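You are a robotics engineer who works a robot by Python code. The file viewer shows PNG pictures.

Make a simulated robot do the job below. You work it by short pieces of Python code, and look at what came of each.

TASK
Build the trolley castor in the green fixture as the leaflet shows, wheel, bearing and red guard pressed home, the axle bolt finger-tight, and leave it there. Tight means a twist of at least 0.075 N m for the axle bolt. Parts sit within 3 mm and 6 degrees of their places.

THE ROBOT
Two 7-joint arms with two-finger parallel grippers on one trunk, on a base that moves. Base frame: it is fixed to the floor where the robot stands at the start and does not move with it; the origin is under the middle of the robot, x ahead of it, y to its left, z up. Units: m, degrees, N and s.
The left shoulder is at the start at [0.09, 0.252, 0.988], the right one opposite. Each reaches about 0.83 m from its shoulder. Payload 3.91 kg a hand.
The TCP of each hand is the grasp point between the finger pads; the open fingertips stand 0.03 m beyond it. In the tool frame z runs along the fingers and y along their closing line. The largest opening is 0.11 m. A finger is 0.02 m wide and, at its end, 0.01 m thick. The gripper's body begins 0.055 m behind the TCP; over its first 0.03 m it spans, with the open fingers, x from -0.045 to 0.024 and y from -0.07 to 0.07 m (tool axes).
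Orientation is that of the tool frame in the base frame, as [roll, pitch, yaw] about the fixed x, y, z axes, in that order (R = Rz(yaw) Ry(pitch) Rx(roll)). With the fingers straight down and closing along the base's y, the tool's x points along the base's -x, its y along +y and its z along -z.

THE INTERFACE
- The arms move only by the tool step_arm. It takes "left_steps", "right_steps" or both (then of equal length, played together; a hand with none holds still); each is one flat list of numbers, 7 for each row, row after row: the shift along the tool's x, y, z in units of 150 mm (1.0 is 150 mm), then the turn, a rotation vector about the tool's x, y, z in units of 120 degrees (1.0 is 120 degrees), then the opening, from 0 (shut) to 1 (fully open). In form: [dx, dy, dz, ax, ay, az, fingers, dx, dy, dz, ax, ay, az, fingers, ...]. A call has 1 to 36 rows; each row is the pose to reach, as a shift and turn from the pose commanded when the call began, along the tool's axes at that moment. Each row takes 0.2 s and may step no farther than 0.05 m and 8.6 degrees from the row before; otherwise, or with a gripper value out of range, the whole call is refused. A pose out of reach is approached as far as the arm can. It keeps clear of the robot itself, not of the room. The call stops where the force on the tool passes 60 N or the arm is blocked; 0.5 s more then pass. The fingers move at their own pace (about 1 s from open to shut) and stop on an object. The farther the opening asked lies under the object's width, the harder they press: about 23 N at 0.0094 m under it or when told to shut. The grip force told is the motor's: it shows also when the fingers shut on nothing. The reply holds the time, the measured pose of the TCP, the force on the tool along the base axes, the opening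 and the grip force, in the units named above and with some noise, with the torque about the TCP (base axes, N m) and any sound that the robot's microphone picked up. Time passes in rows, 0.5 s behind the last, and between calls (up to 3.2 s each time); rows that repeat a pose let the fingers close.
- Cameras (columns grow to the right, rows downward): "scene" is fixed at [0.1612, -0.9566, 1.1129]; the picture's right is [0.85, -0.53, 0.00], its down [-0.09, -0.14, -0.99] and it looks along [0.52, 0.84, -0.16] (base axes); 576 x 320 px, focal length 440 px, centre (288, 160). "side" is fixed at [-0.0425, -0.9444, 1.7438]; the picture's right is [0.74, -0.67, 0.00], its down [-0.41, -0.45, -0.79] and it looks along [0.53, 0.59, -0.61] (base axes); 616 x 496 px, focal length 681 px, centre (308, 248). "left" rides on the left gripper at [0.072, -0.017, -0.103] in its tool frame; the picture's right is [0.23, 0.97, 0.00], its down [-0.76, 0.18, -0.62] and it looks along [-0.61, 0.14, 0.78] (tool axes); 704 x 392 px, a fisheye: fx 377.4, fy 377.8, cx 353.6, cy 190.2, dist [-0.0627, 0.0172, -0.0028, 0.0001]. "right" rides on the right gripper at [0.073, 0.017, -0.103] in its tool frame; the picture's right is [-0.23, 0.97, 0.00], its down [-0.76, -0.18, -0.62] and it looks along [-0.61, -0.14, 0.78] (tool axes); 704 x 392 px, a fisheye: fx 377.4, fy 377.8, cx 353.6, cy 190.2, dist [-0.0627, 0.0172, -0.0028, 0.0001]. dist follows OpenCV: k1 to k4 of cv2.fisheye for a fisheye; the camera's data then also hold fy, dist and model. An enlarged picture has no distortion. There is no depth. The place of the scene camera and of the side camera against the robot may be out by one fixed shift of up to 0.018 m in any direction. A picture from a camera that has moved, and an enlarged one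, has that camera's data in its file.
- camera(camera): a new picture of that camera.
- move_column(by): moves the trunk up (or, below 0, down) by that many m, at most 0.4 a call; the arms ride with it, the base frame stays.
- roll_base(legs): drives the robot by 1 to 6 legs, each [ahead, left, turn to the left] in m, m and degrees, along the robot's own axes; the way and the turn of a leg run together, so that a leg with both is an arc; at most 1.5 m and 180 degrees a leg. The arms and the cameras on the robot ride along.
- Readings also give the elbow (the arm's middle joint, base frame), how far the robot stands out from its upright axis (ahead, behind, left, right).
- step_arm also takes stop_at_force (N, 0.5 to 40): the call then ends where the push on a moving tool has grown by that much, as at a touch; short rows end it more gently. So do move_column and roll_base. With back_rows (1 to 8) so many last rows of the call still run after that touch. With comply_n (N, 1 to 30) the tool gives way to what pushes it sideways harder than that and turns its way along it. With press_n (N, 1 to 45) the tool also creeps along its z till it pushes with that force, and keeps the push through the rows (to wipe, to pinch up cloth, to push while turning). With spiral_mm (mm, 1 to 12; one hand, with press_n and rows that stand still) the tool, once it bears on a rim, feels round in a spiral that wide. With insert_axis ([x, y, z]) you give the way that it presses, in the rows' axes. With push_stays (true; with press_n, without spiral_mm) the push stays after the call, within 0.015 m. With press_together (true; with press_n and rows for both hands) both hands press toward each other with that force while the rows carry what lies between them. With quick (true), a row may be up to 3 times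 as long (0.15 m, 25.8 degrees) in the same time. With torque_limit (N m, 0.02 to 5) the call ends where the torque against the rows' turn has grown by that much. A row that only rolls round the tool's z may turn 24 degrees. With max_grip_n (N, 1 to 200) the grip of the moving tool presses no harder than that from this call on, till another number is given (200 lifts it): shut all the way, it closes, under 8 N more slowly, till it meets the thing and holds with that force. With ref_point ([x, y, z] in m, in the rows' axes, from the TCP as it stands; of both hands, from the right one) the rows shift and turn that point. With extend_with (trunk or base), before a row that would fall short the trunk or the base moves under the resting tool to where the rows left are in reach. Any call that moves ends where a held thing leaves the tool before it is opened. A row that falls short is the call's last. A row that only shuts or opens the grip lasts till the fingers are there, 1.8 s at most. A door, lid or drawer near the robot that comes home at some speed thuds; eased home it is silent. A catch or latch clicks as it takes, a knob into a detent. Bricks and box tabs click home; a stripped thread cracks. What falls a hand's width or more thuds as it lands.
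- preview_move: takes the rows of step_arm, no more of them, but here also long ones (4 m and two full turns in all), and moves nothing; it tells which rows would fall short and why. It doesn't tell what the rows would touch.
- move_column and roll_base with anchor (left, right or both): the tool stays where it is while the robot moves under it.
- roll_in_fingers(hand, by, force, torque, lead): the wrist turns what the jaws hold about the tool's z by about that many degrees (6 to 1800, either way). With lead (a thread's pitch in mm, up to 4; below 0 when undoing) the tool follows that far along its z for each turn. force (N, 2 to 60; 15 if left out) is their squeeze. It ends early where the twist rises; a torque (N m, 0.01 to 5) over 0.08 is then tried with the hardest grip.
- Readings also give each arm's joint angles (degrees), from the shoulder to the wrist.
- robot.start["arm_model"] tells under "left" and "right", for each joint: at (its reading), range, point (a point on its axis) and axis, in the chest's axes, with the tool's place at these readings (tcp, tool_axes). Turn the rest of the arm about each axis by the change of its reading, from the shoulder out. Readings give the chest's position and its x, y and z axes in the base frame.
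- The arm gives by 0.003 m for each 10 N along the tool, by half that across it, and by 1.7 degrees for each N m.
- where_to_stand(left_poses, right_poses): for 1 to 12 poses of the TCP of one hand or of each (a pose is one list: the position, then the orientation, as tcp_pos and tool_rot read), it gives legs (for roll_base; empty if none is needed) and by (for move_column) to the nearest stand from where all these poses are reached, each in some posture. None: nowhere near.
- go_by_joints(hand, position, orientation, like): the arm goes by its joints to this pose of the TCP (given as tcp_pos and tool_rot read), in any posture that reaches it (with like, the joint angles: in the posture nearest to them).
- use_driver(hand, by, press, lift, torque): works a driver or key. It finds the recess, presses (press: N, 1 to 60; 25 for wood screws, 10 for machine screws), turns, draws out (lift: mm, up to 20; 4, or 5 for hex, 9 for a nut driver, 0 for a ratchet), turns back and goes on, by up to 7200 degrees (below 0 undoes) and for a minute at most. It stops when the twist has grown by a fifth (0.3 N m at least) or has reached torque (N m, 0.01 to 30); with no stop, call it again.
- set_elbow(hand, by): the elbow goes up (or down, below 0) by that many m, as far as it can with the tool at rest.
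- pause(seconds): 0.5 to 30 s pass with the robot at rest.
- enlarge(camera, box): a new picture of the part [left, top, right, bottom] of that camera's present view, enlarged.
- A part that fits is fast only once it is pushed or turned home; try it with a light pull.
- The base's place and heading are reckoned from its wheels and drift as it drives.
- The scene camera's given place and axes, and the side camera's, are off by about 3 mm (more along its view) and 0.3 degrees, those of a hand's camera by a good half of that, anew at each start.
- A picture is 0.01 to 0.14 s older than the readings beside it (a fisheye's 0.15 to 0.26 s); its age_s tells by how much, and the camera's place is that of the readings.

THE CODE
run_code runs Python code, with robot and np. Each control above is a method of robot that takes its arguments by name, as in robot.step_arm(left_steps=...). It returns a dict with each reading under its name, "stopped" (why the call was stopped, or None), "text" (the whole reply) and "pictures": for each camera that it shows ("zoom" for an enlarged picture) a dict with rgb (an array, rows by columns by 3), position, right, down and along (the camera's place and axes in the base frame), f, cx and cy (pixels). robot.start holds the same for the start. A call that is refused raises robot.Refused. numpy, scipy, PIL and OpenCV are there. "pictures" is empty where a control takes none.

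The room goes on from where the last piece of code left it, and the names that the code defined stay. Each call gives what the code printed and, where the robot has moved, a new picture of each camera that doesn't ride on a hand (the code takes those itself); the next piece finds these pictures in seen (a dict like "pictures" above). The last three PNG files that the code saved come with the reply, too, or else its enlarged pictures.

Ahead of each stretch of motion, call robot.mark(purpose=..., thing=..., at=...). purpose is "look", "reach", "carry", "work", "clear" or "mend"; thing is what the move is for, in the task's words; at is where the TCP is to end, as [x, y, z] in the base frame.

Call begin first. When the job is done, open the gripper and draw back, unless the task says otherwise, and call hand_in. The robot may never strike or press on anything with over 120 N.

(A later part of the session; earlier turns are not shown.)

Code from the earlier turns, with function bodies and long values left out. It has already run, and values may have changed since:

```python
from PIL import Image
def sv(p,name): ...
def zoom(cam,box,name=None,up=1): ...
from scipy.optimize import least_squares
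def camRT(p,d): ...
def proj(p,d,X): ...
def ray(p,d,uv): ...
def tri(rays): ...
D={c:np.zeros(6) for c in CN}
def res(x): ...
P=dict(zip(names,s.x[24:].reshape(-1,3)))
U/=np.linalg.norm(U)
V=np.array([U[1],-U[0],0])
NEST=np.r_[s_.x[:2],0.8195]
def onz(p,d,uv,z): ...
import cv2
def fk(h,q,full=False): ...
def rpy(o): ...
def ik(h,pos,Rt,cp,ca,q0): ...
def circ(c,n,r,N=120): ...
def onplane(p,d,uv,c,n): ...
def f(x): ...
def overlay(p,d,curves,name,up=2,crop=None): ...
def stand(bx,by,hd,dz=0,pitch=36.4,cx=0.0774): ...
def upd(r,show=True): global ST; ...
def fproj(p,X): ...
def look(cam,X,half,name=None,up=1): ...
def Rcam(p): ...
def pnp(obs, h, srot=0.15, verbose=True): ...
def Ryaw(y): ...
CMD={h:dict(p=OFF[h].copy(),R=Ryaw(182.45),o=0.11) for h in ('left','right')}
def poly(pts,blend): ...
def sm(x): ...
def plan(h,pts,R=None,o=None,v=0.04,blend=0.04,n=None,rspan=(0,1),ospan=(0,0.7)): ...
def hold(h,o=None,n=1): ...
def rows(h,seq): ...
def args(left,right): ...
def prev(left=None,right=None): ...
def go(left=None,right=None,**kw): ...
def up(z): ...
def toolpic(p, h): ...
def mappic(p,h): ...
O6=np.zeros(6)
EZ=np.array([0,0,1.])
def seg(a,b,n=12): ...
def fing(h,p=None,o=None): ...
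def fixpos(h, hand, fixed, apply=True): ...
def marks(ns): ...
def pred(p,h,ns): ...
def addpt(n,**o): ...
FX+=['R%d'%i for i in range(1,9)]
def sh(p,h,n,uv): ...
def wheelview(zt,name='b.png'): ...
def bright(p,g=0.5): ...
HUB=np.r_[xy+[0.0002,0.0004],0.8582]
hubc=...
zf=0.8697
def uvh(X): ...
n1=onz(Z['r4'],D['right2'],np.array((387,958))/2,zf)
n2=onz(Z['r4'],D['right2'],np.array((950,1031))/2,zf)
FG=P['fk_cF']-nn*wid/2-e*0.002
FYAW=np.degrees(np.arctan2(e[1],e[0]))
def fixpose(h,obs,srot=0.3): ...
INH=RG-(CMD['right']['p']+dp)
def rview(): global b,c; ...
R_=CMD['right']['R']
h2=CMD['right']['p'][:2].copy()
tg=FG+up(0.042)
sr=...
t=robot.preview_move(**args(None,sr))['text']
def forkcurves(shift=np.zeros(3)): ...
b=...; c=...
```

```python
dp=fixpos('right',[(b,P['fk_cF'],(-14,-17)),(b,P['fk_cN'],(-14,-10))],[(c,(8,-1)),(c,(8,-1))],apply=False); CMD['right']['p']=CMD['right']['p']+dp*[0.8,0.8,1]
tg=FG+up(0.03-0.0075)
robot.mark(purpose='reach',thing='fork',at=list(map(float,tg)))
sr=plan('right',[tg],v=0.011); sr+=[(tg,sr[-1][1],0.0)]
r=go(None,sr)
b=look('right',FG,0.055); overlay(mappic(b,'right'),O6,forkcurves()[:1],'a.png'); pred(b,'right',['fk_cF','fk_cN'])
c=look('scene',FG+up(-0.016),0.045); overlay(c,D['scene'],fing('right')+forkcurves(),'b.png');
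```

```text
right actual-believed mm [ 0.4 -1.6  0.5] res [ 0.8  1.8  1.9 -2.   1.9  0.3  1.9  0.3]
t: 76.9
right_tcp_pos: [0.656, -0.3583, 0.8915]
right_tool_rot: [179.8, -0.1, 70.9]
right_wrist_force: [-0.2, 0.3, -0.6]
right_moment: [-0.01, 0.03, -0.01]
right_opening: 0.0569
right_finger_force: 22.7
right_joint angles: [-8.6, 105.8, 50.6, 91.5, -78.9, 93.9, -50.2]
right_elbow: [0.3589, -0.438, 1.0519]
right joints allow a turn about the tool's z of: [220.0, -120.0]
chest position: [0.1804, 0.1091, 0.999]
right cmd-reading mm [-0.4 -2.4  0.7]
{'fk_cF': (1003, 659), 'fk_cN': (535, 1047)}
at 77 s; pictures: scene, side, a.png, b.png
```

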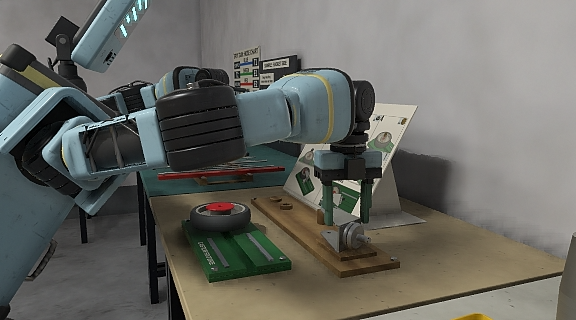

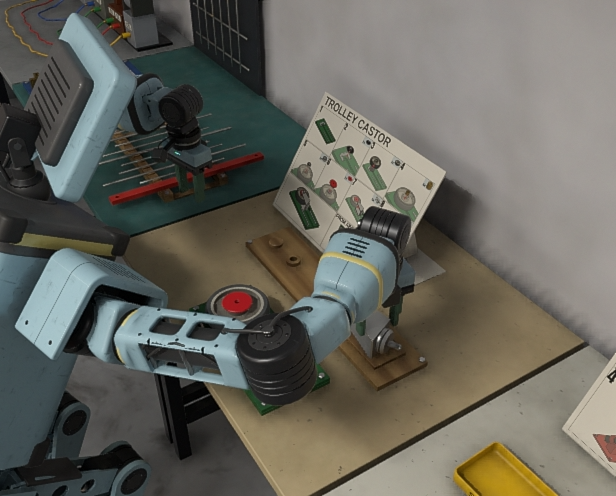

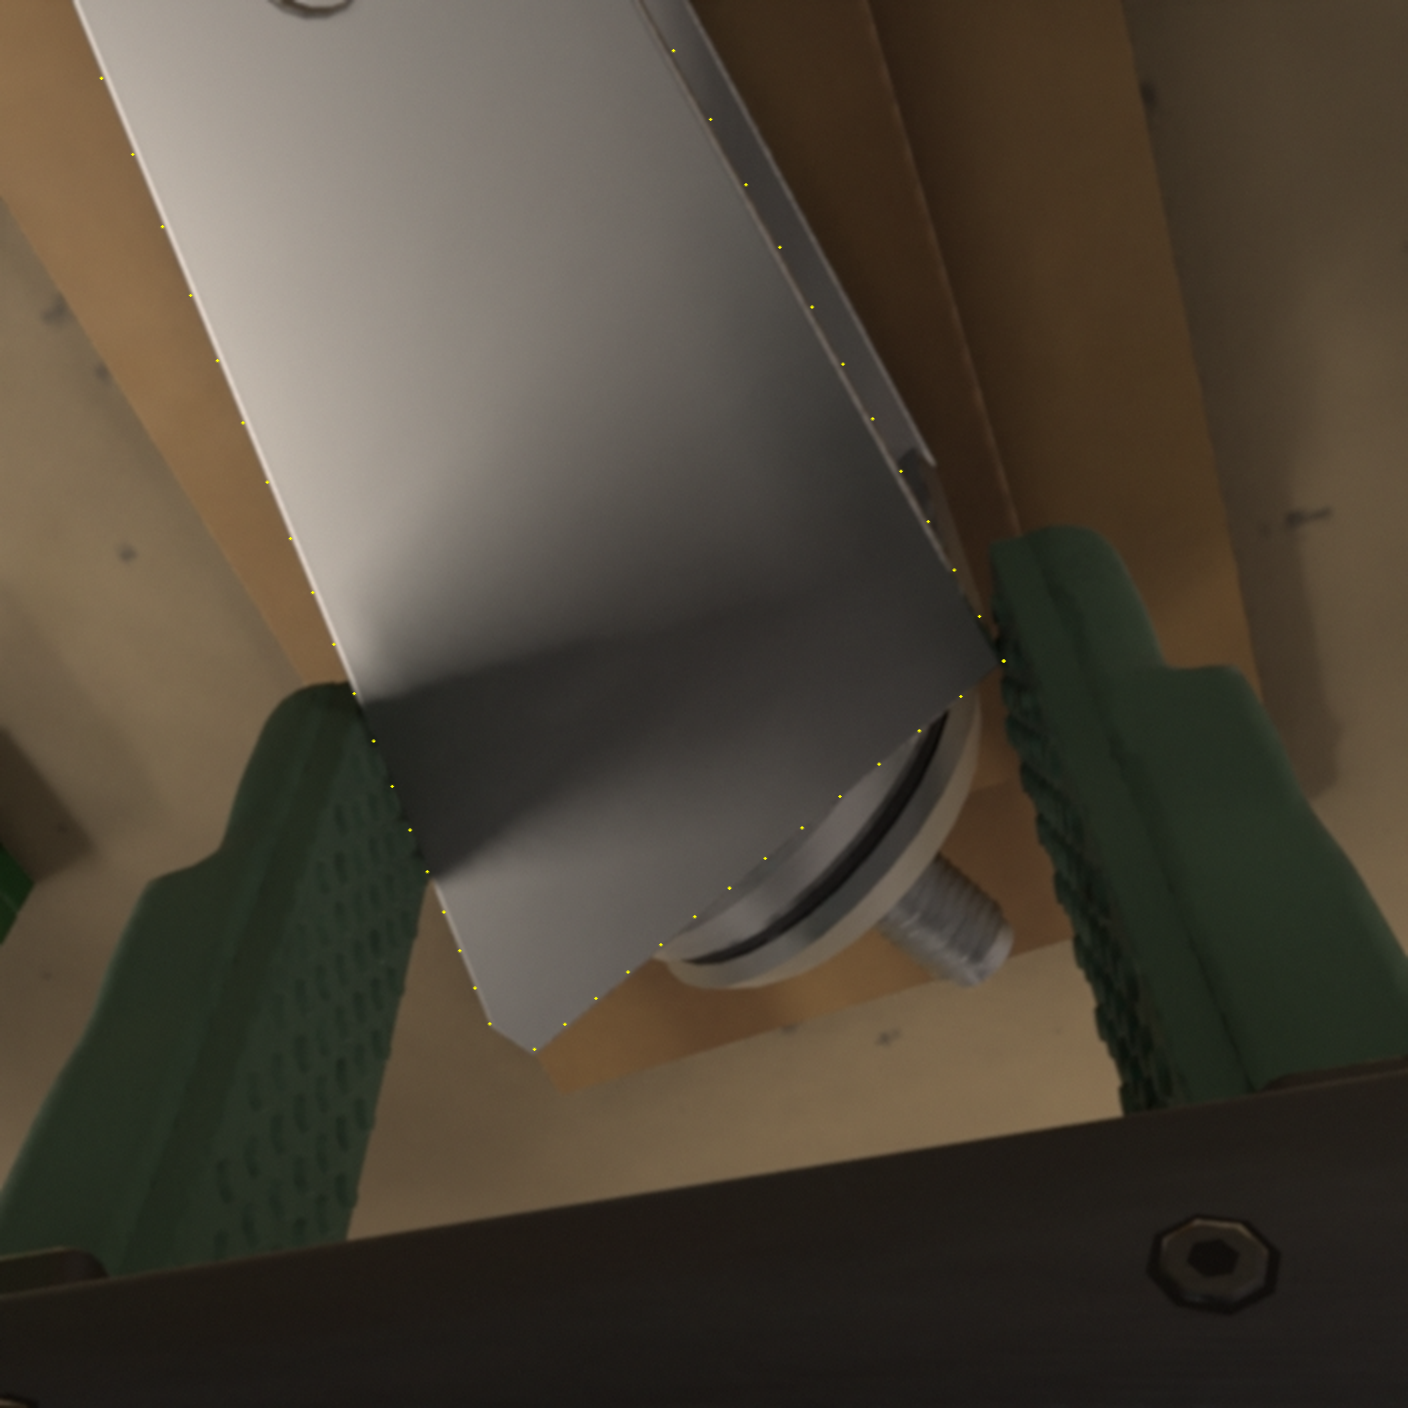

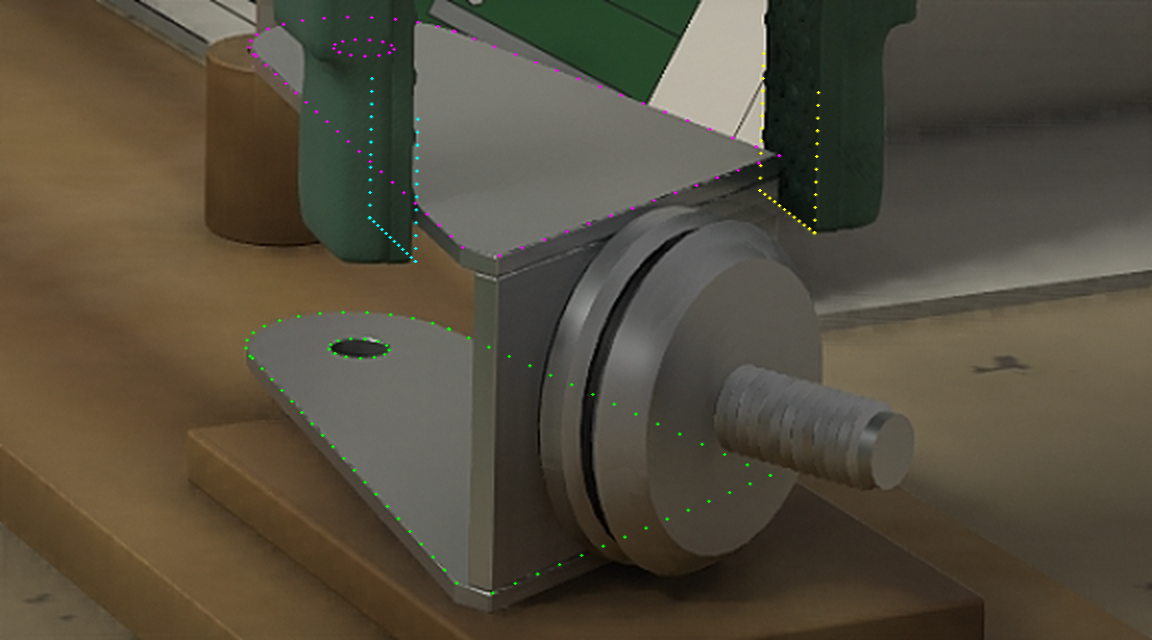

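```python
Hm=cv2.getPerspectiveTransform(np.float32([(421,166),(895,580),(717,907),(262,475)]),np.float32([(80,70),(-220.4,70),(-220.4,-70),(80,-70)]))
print(cv2.perspectiveTransform(np.float32([[(600,462),(570,629),(459,429),(664,561),(603,446),(518,600)]]),Hm)[0], uvh(P['fk_cF']),uvh(P['fk_cN']),uvh(P['fk_stud']))
FG0=CMD['right']['p'].copy()
def fshift(u,dz=0,v=0): return np.r_[(HUB-P['fk_top'])[:2],0.8158-0.8193+dz]+U*u+V*v
tg=FG0+fshift(-0.089,0.012)
sr=plan('right',[FG0+up(0.035),np.r_[tg[:2],FG0[2]+0.03],tg],blend=[0.025,0.018],v=0.03)
t=robot.preview_move(**args(None,sr+[(FG0+fshift(-0.089),CMD['right']['R'],0.0),(FG0+fshift(-0.045),CMD['right']['R'],0.0),(FG0+fshift(0.003),CMD['right']['R'],0.0)]))['text']; print(len(sr),t)
groove=np.vstack([seg(NEST+U*(-0.2)+V*s*0.0084-up(0.0037),NEST+V*s*0.0084-up(0.0037),41) for s in (1,-1)]+[seg(P['R2'],P['R6'],25),seg(P['R3'],P['R7'],25)])
def fview():
    global b,c
    s=CMD['right']['p']-FG0; fc=forkcurves(s)
    b=zoom('right',[130,0,500,60]); overlay(mappic(b,'right'),O6,fc+[groove,hubc[1],circ(np.r_[HUB[:2],0.8612],EZ,0.0288,60)],'a.png')
    c=look('scene',P['fk_top']+s-U*0.03-up(0.025),0.045); overlay(c,D['scene'],fc+[groove],'b.png')
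if t.startswith('every row'):
    robot.mark(purpose='carry',thing='fork',at=list(map(float,tg)))
    r=go(None,sr); fview()
```

```text
[[ -71.1243   28.3226]
 [ -96.5171  -29.2661]
 [  -0.6758    0.0201]
 [-121.2483   16.078 ]
 [ -68.7445   33.8776]
 [ -67.1664  -34.9858]] [-70.5  29.2] [-96.1 -28.5] [-119.9   16.8]
12 every row is in reach
t: 79.7
right_tcp_pos: [0.4801, -0.2854, 0.8988]
right_tool_rot: [179.8, -0.1, 70.9]
right_wrist_force: [-0.3, -0.8, -4.1]
right_moment: [0.01, -0.01, -0.04]
right_opening: 0.0569
right_finger_force: 22.9
right_joint angles: [4.4, 81.5, 58.3, 133.5, -77.0, 113.6, -23.9]
right_elbow: [0.2659, -0.4694, 0.9609]
right joints allow a turn about the tool's z of: [190.0, -140.0]
chest position: [0.1804, 0.1089, 0.9995]
right cmd-reading mm [ 0.6 -1.   1.9]
at 80 s; pictures: scene, side, a.png, b.png
```

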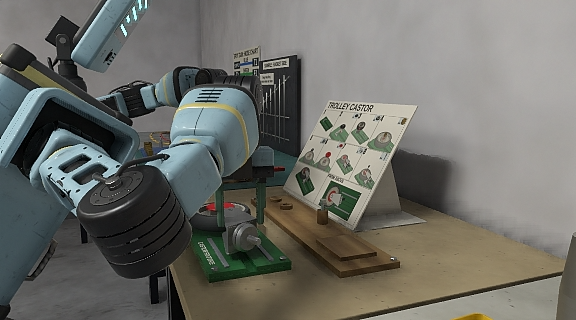

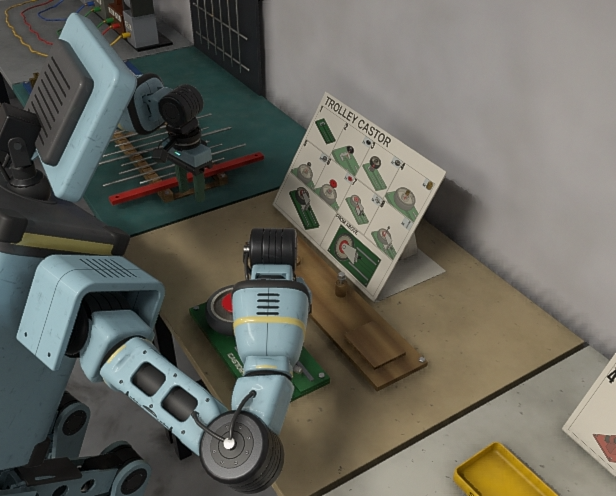

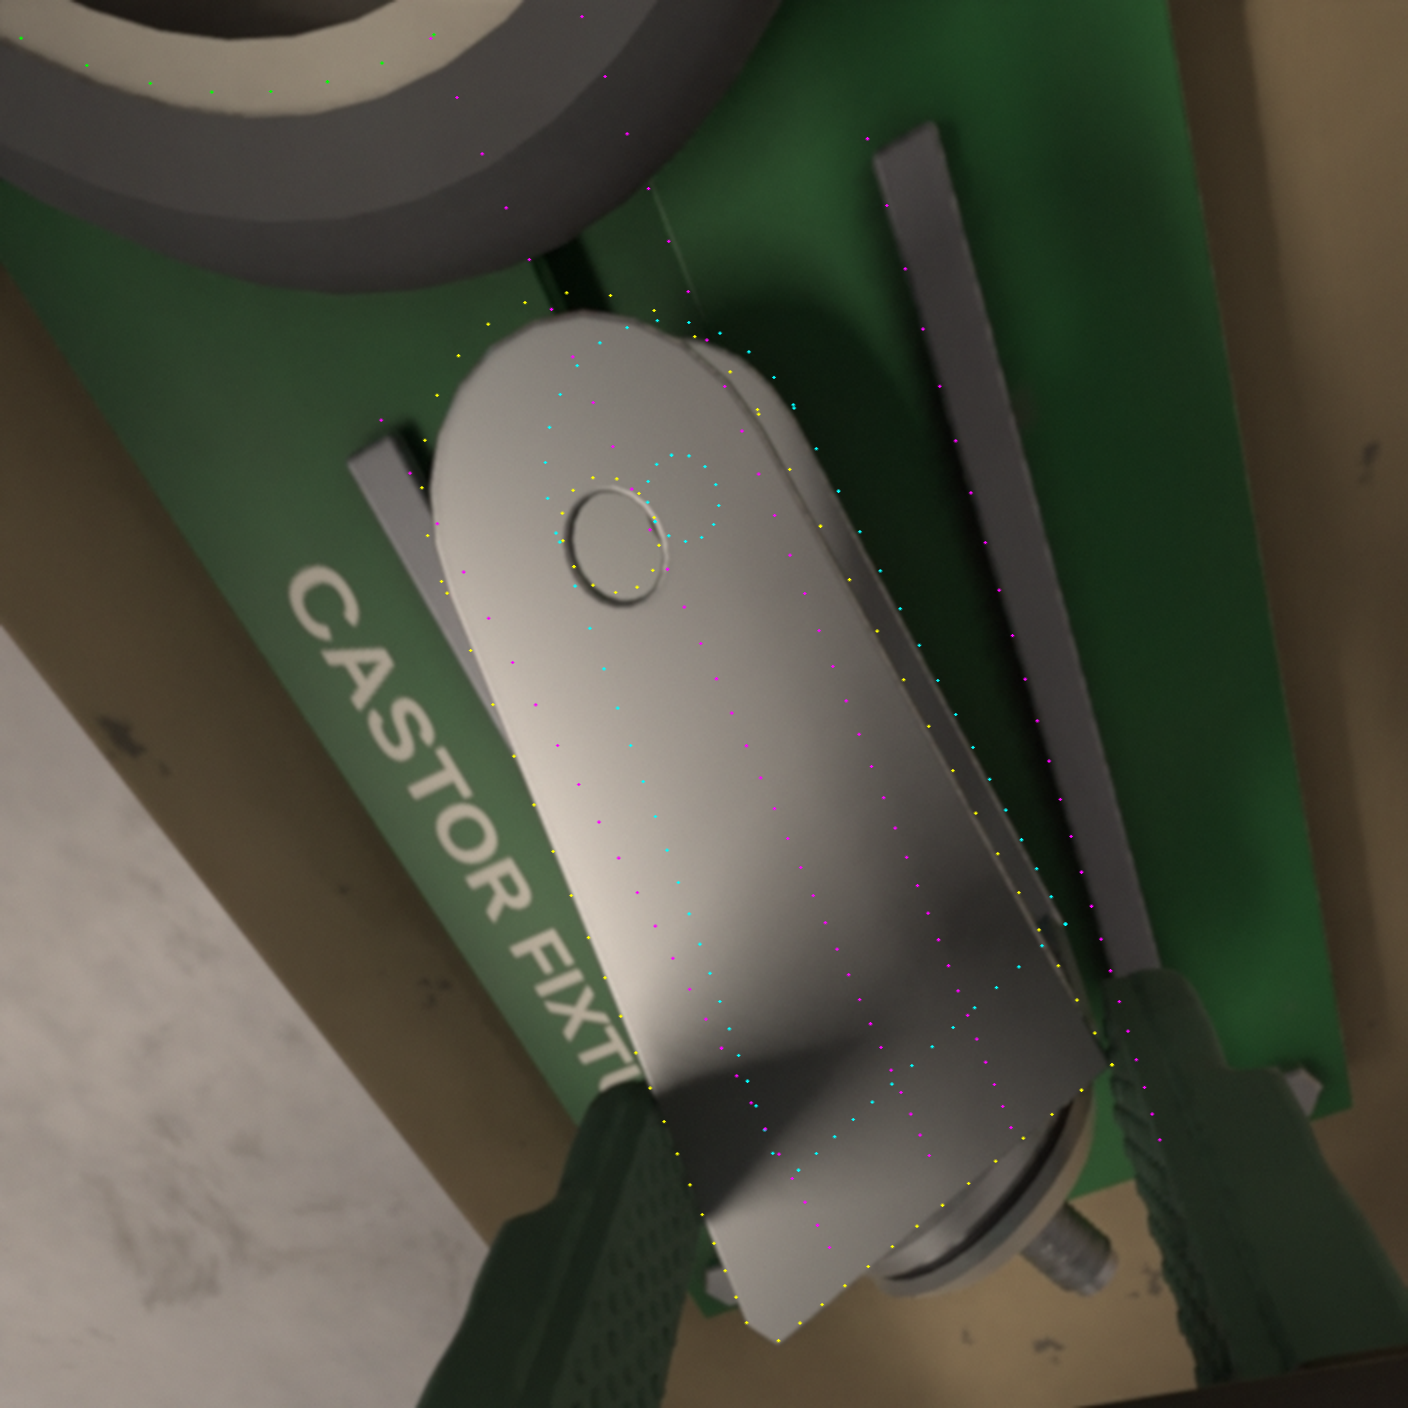

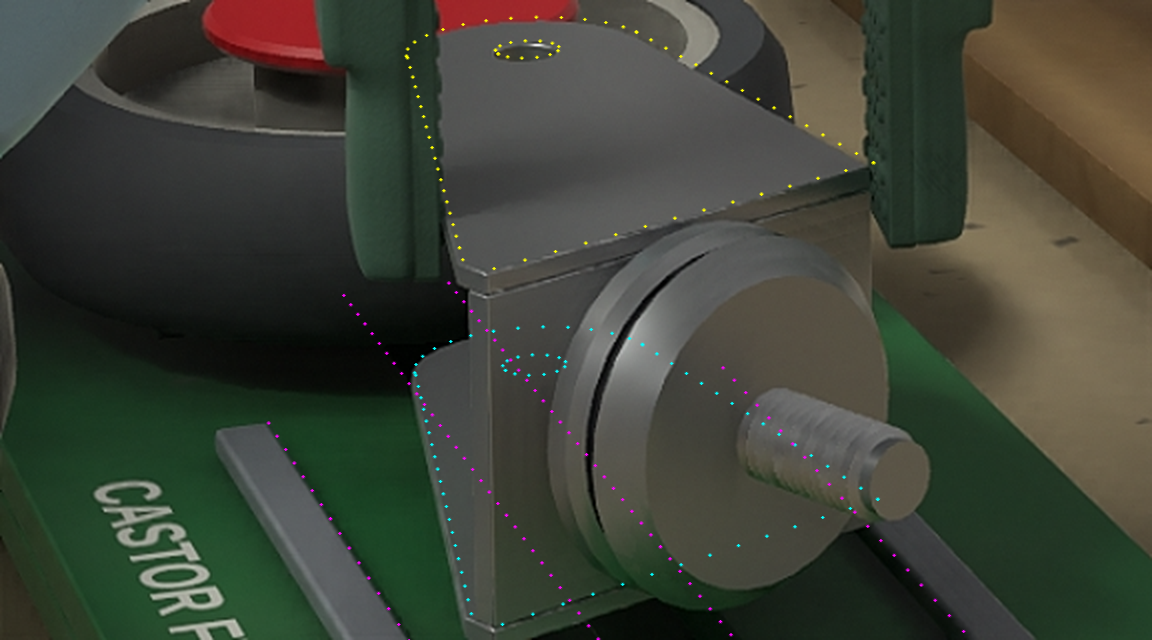

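```python
dp=fixpos('right',[sh(b,'right','R2',(391,437)),sh(b,'right','R3',(873,160))],[(c,(-4,5)),(c,(-4,5))],apply=False); print('u,v',dp@U,dp@V)
CMD['right']['p']=CMD['right']['p']+dp*[0.6,0.6,0]
R_=CMD['right']['R']; tg=FG0+fshift(-0.088,-0.001)
robot.mark(purpose='carry',thing='fork',at=list(map(float,tg)))
r=go(None,[(FG0+fshift(-0.088,dz),R_,0.0) for dz in (0.009,0.0065,0.004,0.002,0.0004,-0.001)],stop_at_force=9); fview()
```

```text
right actual-believed mm [ 0.3  2.  -1.2] res [-2.7  1.1  1.6 -0.5 -0.5 -0.6 -0.5 -0.6]
u,v 0.0020012863884402163 -7.598992835981481e-05
t: 81.1
right_tcp_pos: [0.4792, -0.2854, 0.887]
right_tool_rot: [179.8, -0.1, 70.9]
right_wrist_force: [-0.4, 0.6, -0.2]
right_moment: [-0.02, -0.02, 0.01]
right_opening: 0.0569
right_finger_force: 23.2
right_joint angles: [3.6, 80.4, 57.1, 134.2, -78.9, 112.6, -24.5]
right_elbow: [0.2655, -0.4676, 0.9508]
right joints allow a turn about the tool's z of: [190.0, -140.0]
chest position: [0.1803, 0.1091, 0.9995]
right cmd-reading mm [ 1.7 -0.   0.7]
at 81 s; pictures: scene, side, a.png, b.png
```

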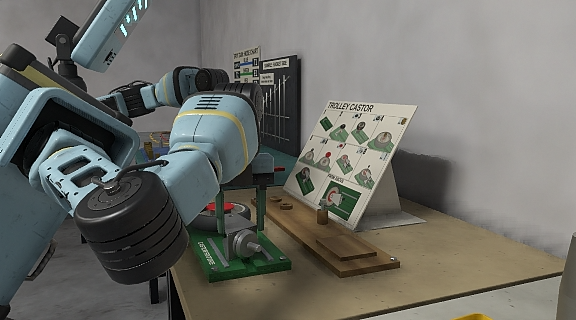

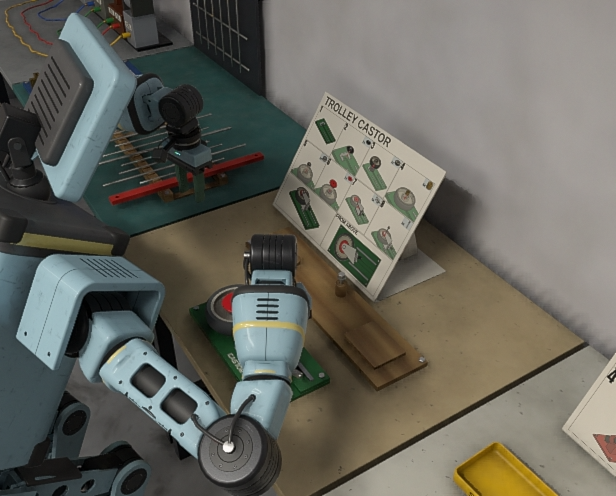

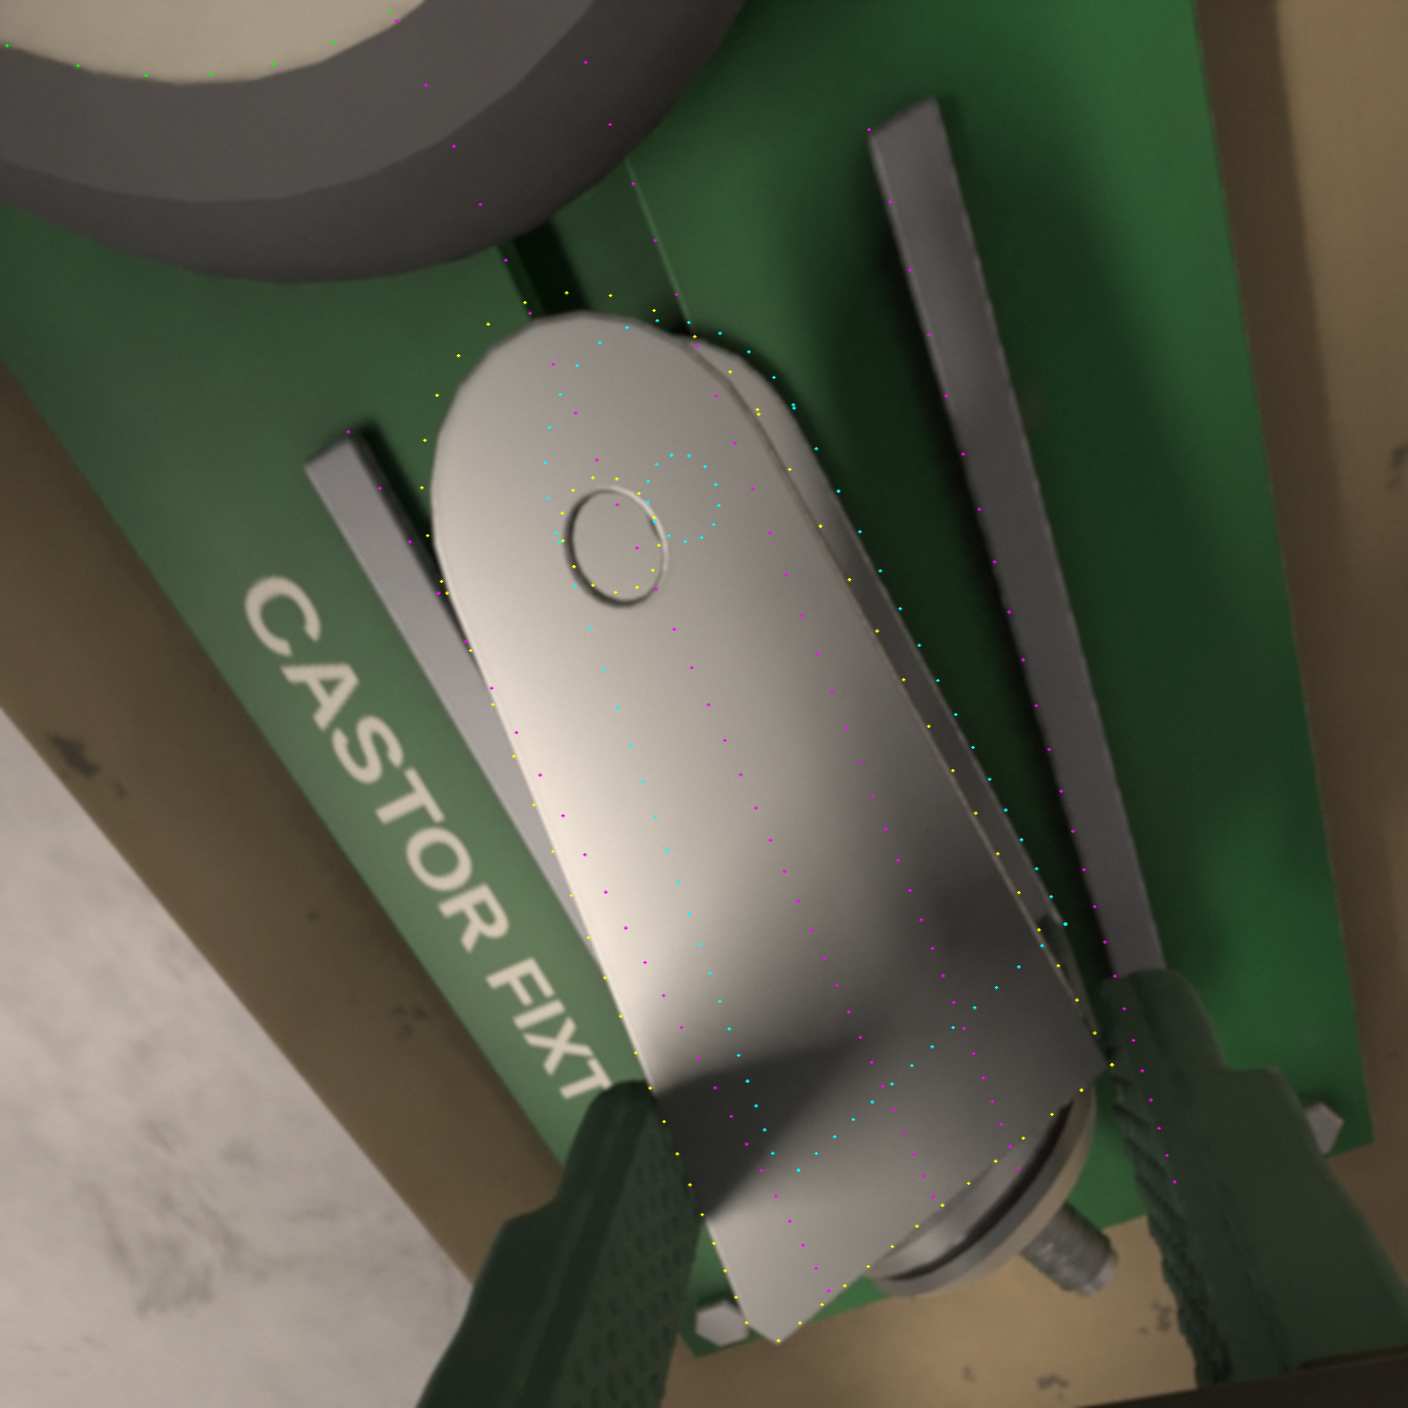

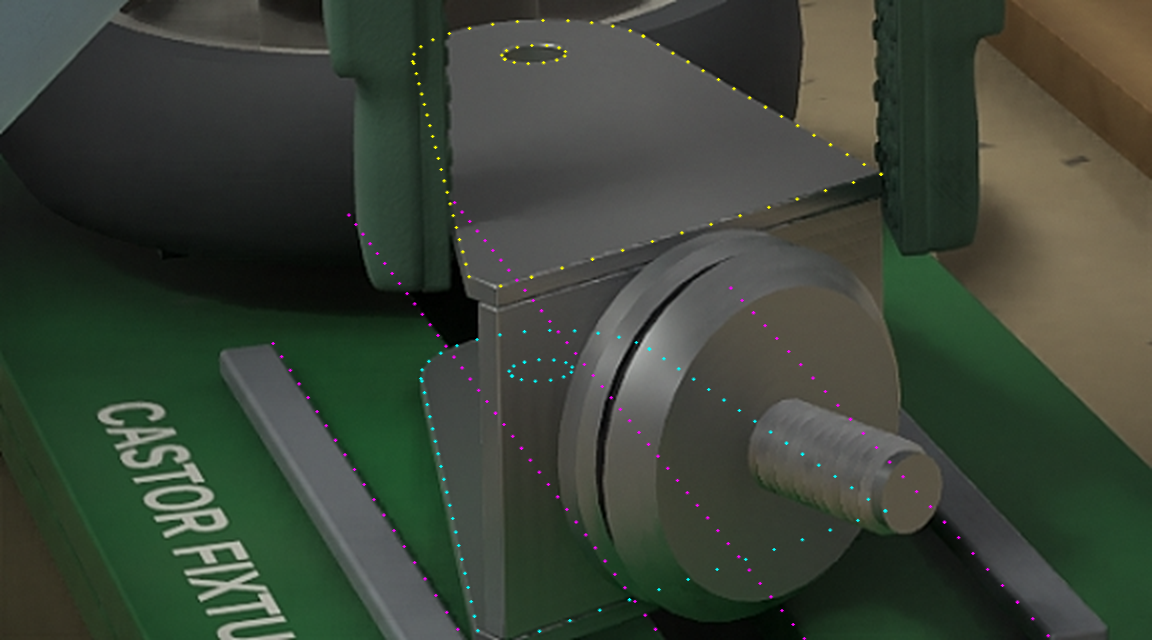

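```python
us=[-85,-80,-75,-70,-65,-60,-55,-51,-48,-45,-42,-39,-35,-30,-25,-20,-15,-11,-7.5,-5,-3]
sr=[(FG0+fshift(u/1000,-0.001),R_,0.0) for u in us]
prev(None,sr)
robot.mark(purpose='work',thing='fork',at=list(map(float,sr[-1][0])))
r=go(None,sr,stop_at_force=7); fview()
```

```text
every row is in reach
t: 83.3
right_tcp_pos: [0.4841, -0.2548, 0.8865]
right_tool_rot: [179.7, -0.1, 71.0]
right_wrist_force: [0.3, 2.1, 3.3]
right_moment: [0.06, 0.0, -0.03]
right_opening: 0.0569
right_finger_force: 23.4
right_joint angles: [3.4, 86.0, 54.6, 136.1, -76.7, 107.0, -18.7]
right_elbow: [0.2853, -0.4723, 0.9773]
right joints allow a turn about the tool's z of: [190.0, -150.0]
chest position: [0.1802, 0.1095, 0.9995]
stopped in row 8 (right hand): the force on the tool changed by as much as was asked; the commanded pose now lies on the row's line, as far along as the tool got
right cmd-reading mm [12.  53.   1.2]
at 83 s; pictures: scene, side, a.png, b.png
```

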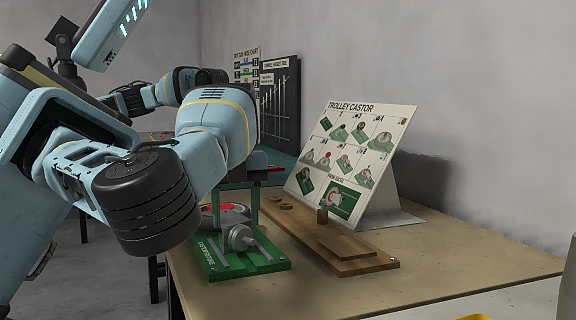

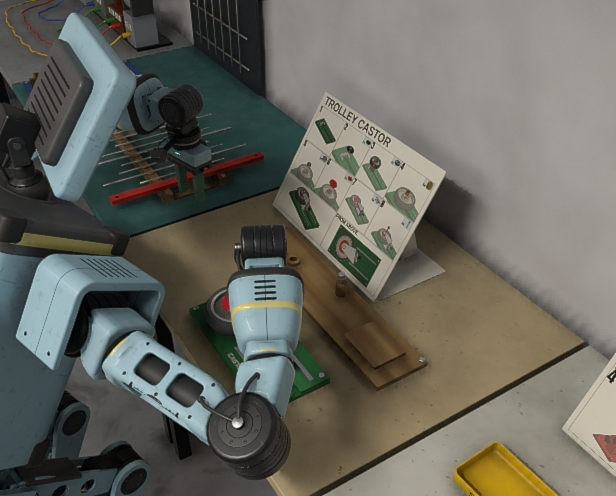

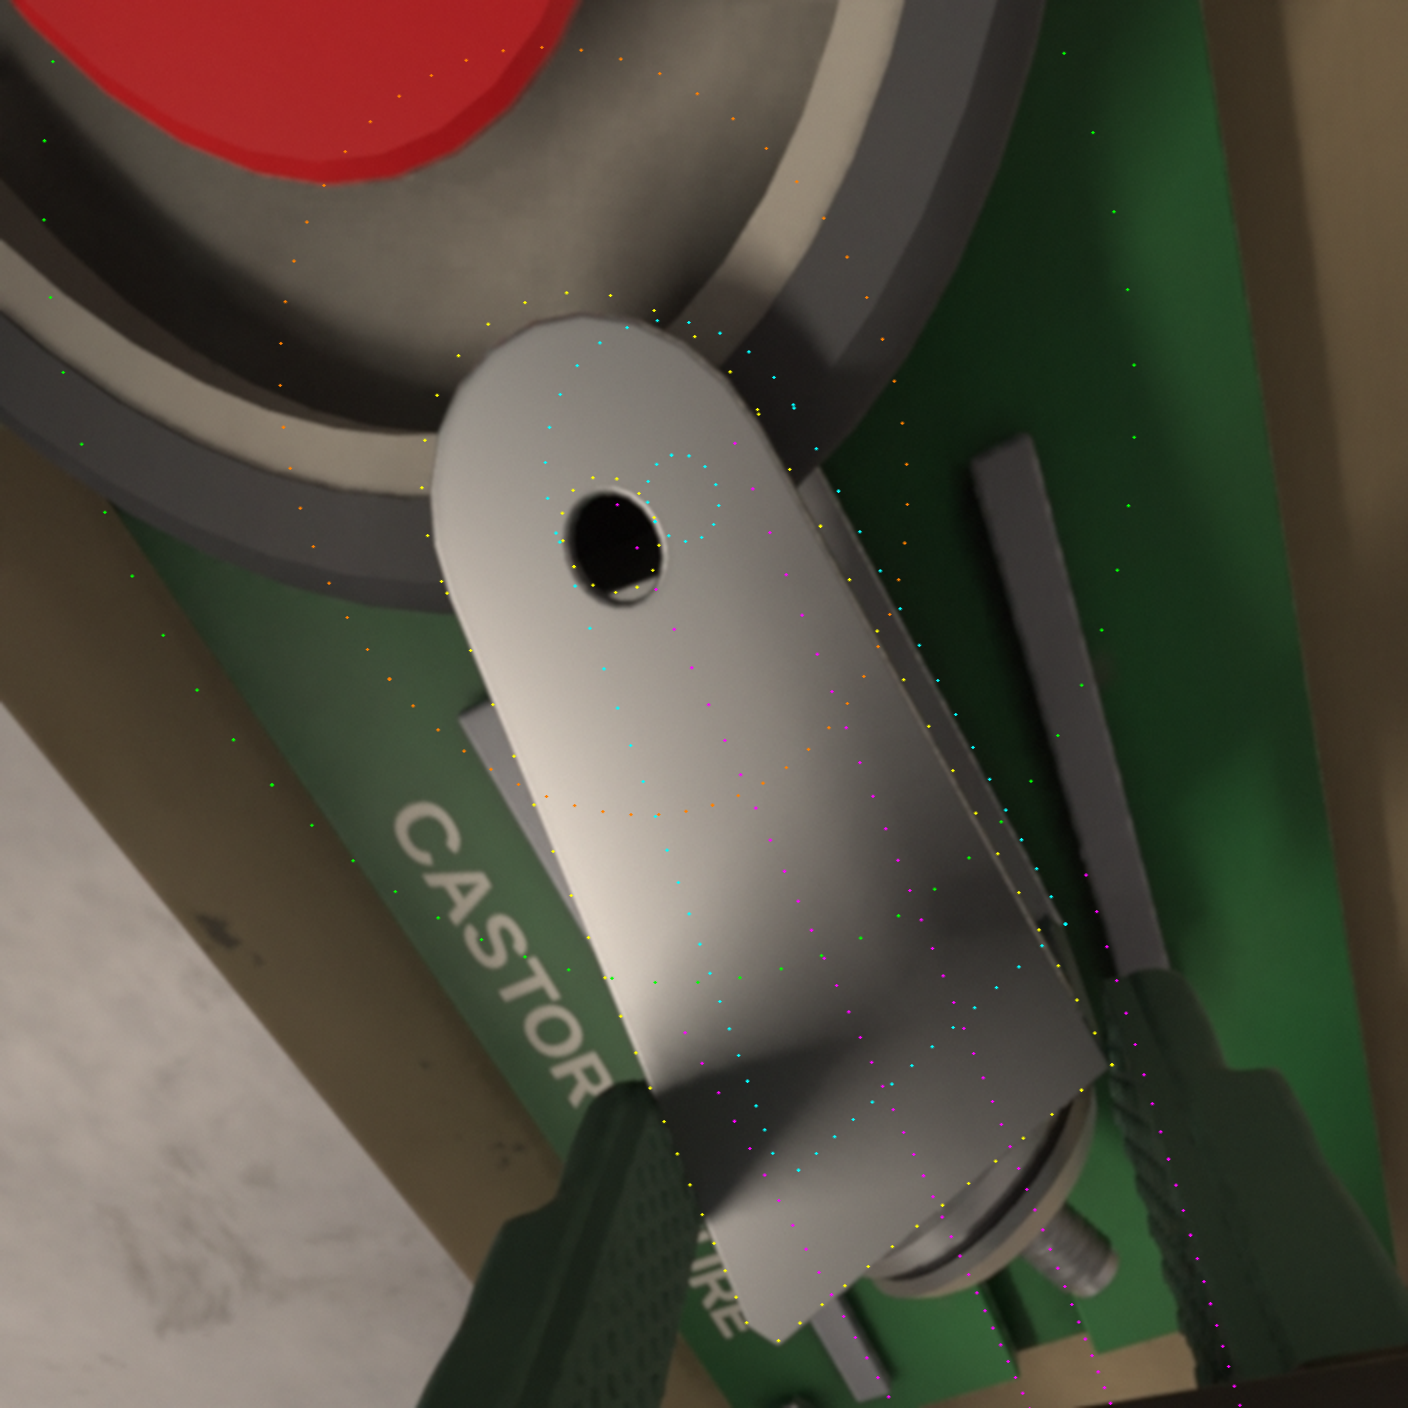

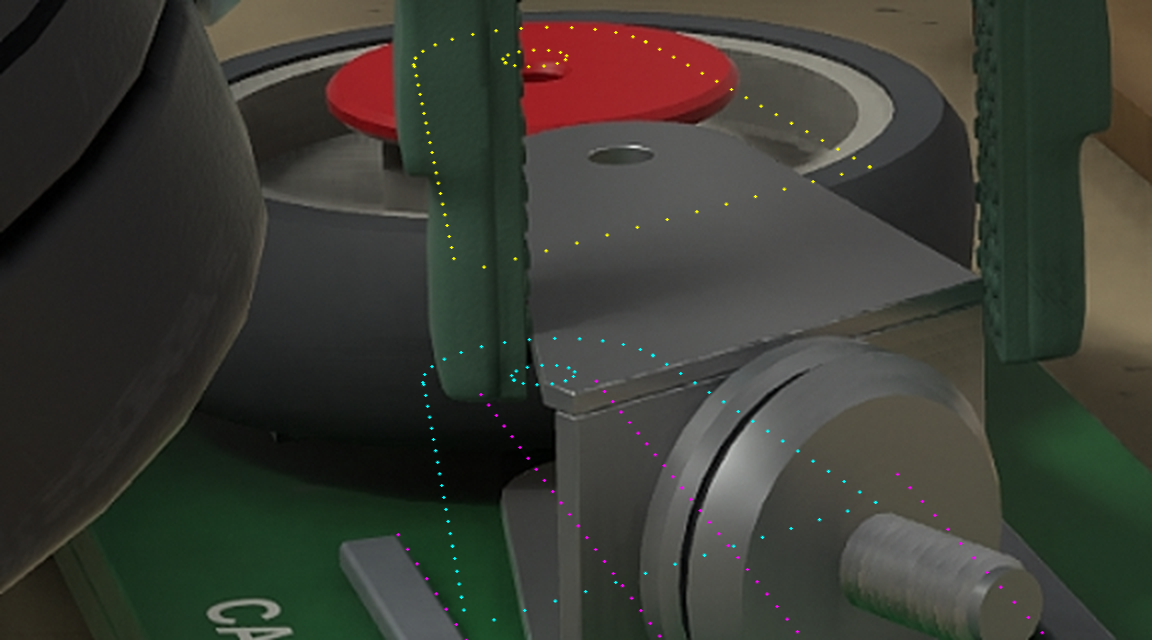

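```python
CMD['right']['p']=FG0+fshift(-0.057,-0.001)
us=[-55,-52,-49,-46.5,-44,-41.5,-38,-34,-30,-26,-22,-18,-14,-10.5,-7.5,-5,-3]
sr=[(FG0+fshift(u/1000,0.0003),R_,0.0) for u in us]
robot.mark(purpose='work',thing='fork',at=list(map(float,sr[-1][0])))
r=go(None,sr,stop_at_force=11)
if r['stopped']:
    u_=(np.array(r['right_tcp_pos'])-np.array([0.4792,-0.2854,0.887]))@U-0.088; print('u',u_); CMD['right']['p']=FG0+fshift(u_,0.0003)
fview()
```

```text
t: 87.0
right_tcp_pos: [0.4956, -0.2027, 0.8873]
right_tool_rot: [179.8, 0.0, 71.0]
right_wrist_force: [-0.1, 0.1, -4.1]
right_moment: [-0.04, 0.0, -0.01]
right_opening: 0.0569
right_finger_force: 23.0
right_joint angles: [1.5, 98.5, 52.0, 137.5, -73.1, 95.9, -9.7]
right_elbow: [0.3249, -0.4563, 1.0342]
right joints allow a turn about the tool's z of: [180.0, -160.0]
chest position: [0.1805, 0.1091, 0.9995]
right cmd-reading mm [0.5 0.9 1.7]
at 87 s; pictures: scene, side, a.png, b.png
```

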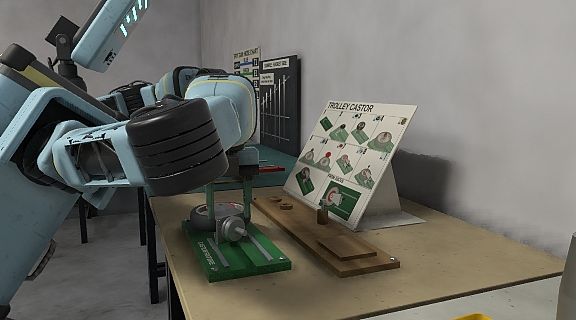

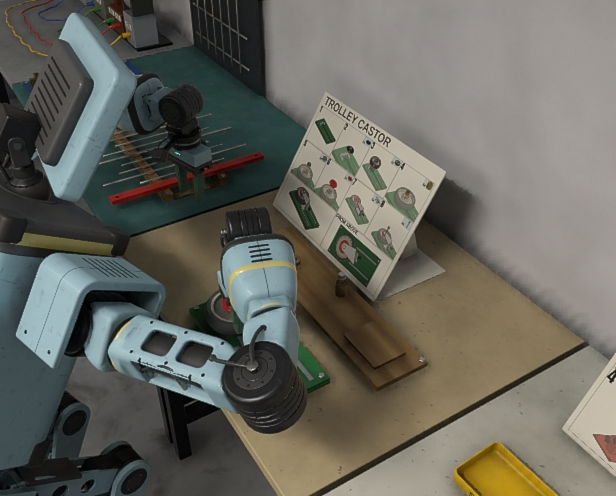

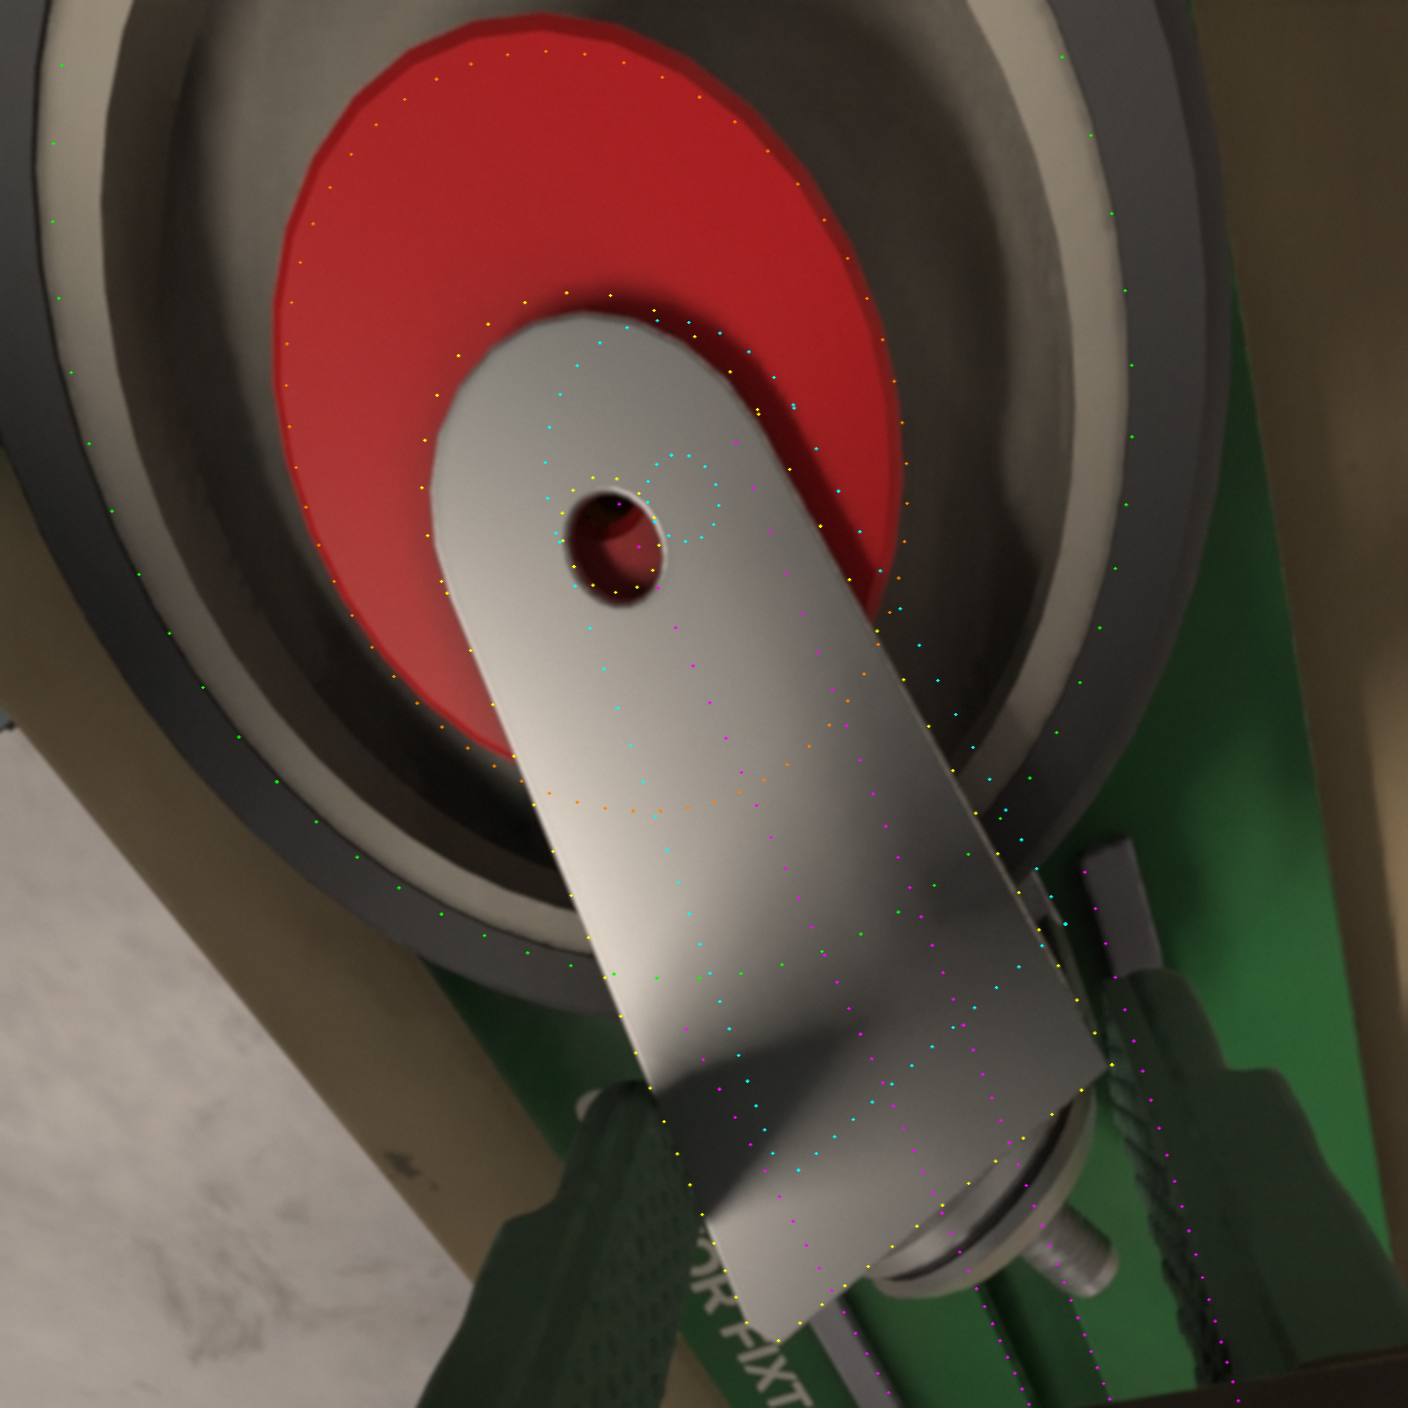

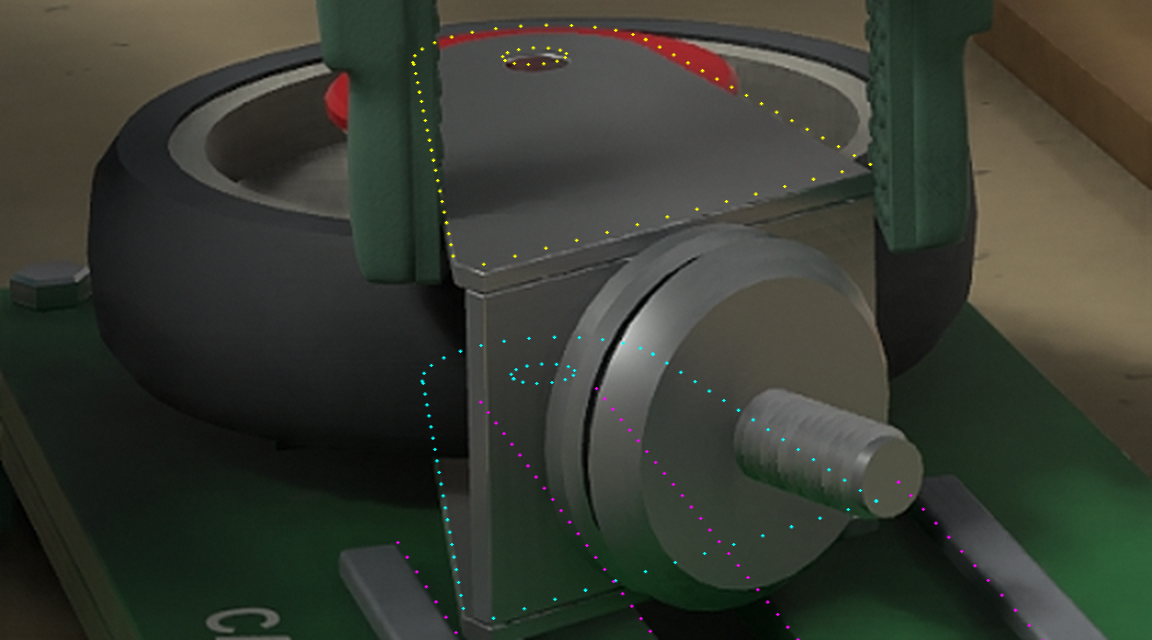

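```python
def fitc(X):
    s=least_squares(lambda x:np.linalg.norm(X[:,:2]-x[:2],axis=1)-x[2],np.r_[X[:,:2].mean(0),0.01],loss='cauchy',f_scale=0.0002,x_scale=1e-3); return s.x
def holegap(p,q,zh=0.8662,zr=0.861):
    im=cv2.GaussianBlur(p['rgb'],(0,0),0.8).astype(float); red=((im[...,0]>1.9*im[...,1]+4)).astype(np.uint8)
    cn=max(cv2.findContours(red,cv2.RETR_EXTERNAL,cv2.CHAIN_APPROX_NONE)[0],key=len)[:,0]+0.5
    X=np.array([onz(q,O6,uv,zr) for uv in cn[::3]]); X=X[np.linalg.norm(X[:,:2]-HUB[:2],axis=1)>0.0265]
    return fitc(X)
q=mappic(b,'right'); rc=holegap(b,q)
hc=fitc(np.array([onz(q,O6,np.array(uv)/2,0.8662) for uv in [(563,540),(610,485),(669,555),(622,607),(580,497),(650,508),(657,593),(580,586)]]))
gap=np.r_[rc[:2]-hc[:2],0]; print(rc,hc,'gap u,v',gap@U*1000,gap@V*1000)
```

```text
[ 0.5084 -0.1298  0.0289] [ 0.5071 -0.1357  0.0049] gap u,v 6.0440206018852285 0.24777189984924675
at 87 s; pictures: none, as the robot has not moved
```

```python
p0=CMD['right']['p'].copy()
sr=[(p0+gap*f_+up(dz),R_,0.0) for f_,dz in ((0.3,0),(0.6,0),(0.85,0),(0.97,0),(0.97,-0.0014))]
robot.mark(purpose='work',thing='fork',at=list(map(float,sr[-1][0])))
r=go(None,sr,stop_at_force=11)
b=zoom('right',[130,0,500,60]); q=mappic(b,'right'); rc=holegap(b,q)
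hc=fitc(np.array([onz(q,O6,np.array(uv)/2,0.8662) for uv in [(563,540),(610,485),(669,555),(622,607),(580,497),(650,508),(657,593),(580,586)]]))
gap=np.r_[rc[:2]-hc[:2],0]; print(rc,hc,'gap u,v',gap@U*1000,gap@V*1000)
b_=dict(b); b_['rgb']=bright(b,0.6); Image.fromarray(b_['rgb']).save('a.png'); Image.fromarray(b_['rgb'][213:333,248:368]).resize((720,720),Image.LANCZOS).save('b.png')
```

```text
t: 88.5
right_tcp_pos: [0.4971, -0.197, 0.8876]
right_tool_rot: [179.7, 0.1, 70.7]
right_wrist_force: [-0.4, -2.6, -0.2]
right_moment: [-0.01, 0.03, -0.05]
right_opening: 0.0569
right_finger_force: 23.0
right_joint angles: [1.3, 99.6, 51.9, 137.6, -72.9, 94.9, -8.8]
right_elbow: [0.3277, -0.4549, 1.0396]
right joints allow a turn about the tool's z of: [180.0, -160.0]
chest position: [0.1803, 0.1089, 0.9995]
right cmd-reading mm [0.3 1.  0. ]
[ 0.5085 -0.1304  0.0287] [ 0.5087 -0.13    0.0048] gap u,v -0.46953345946444935 -0.15968274646604114
at 89 s; pictures: scene, side, a.png, b.png
```

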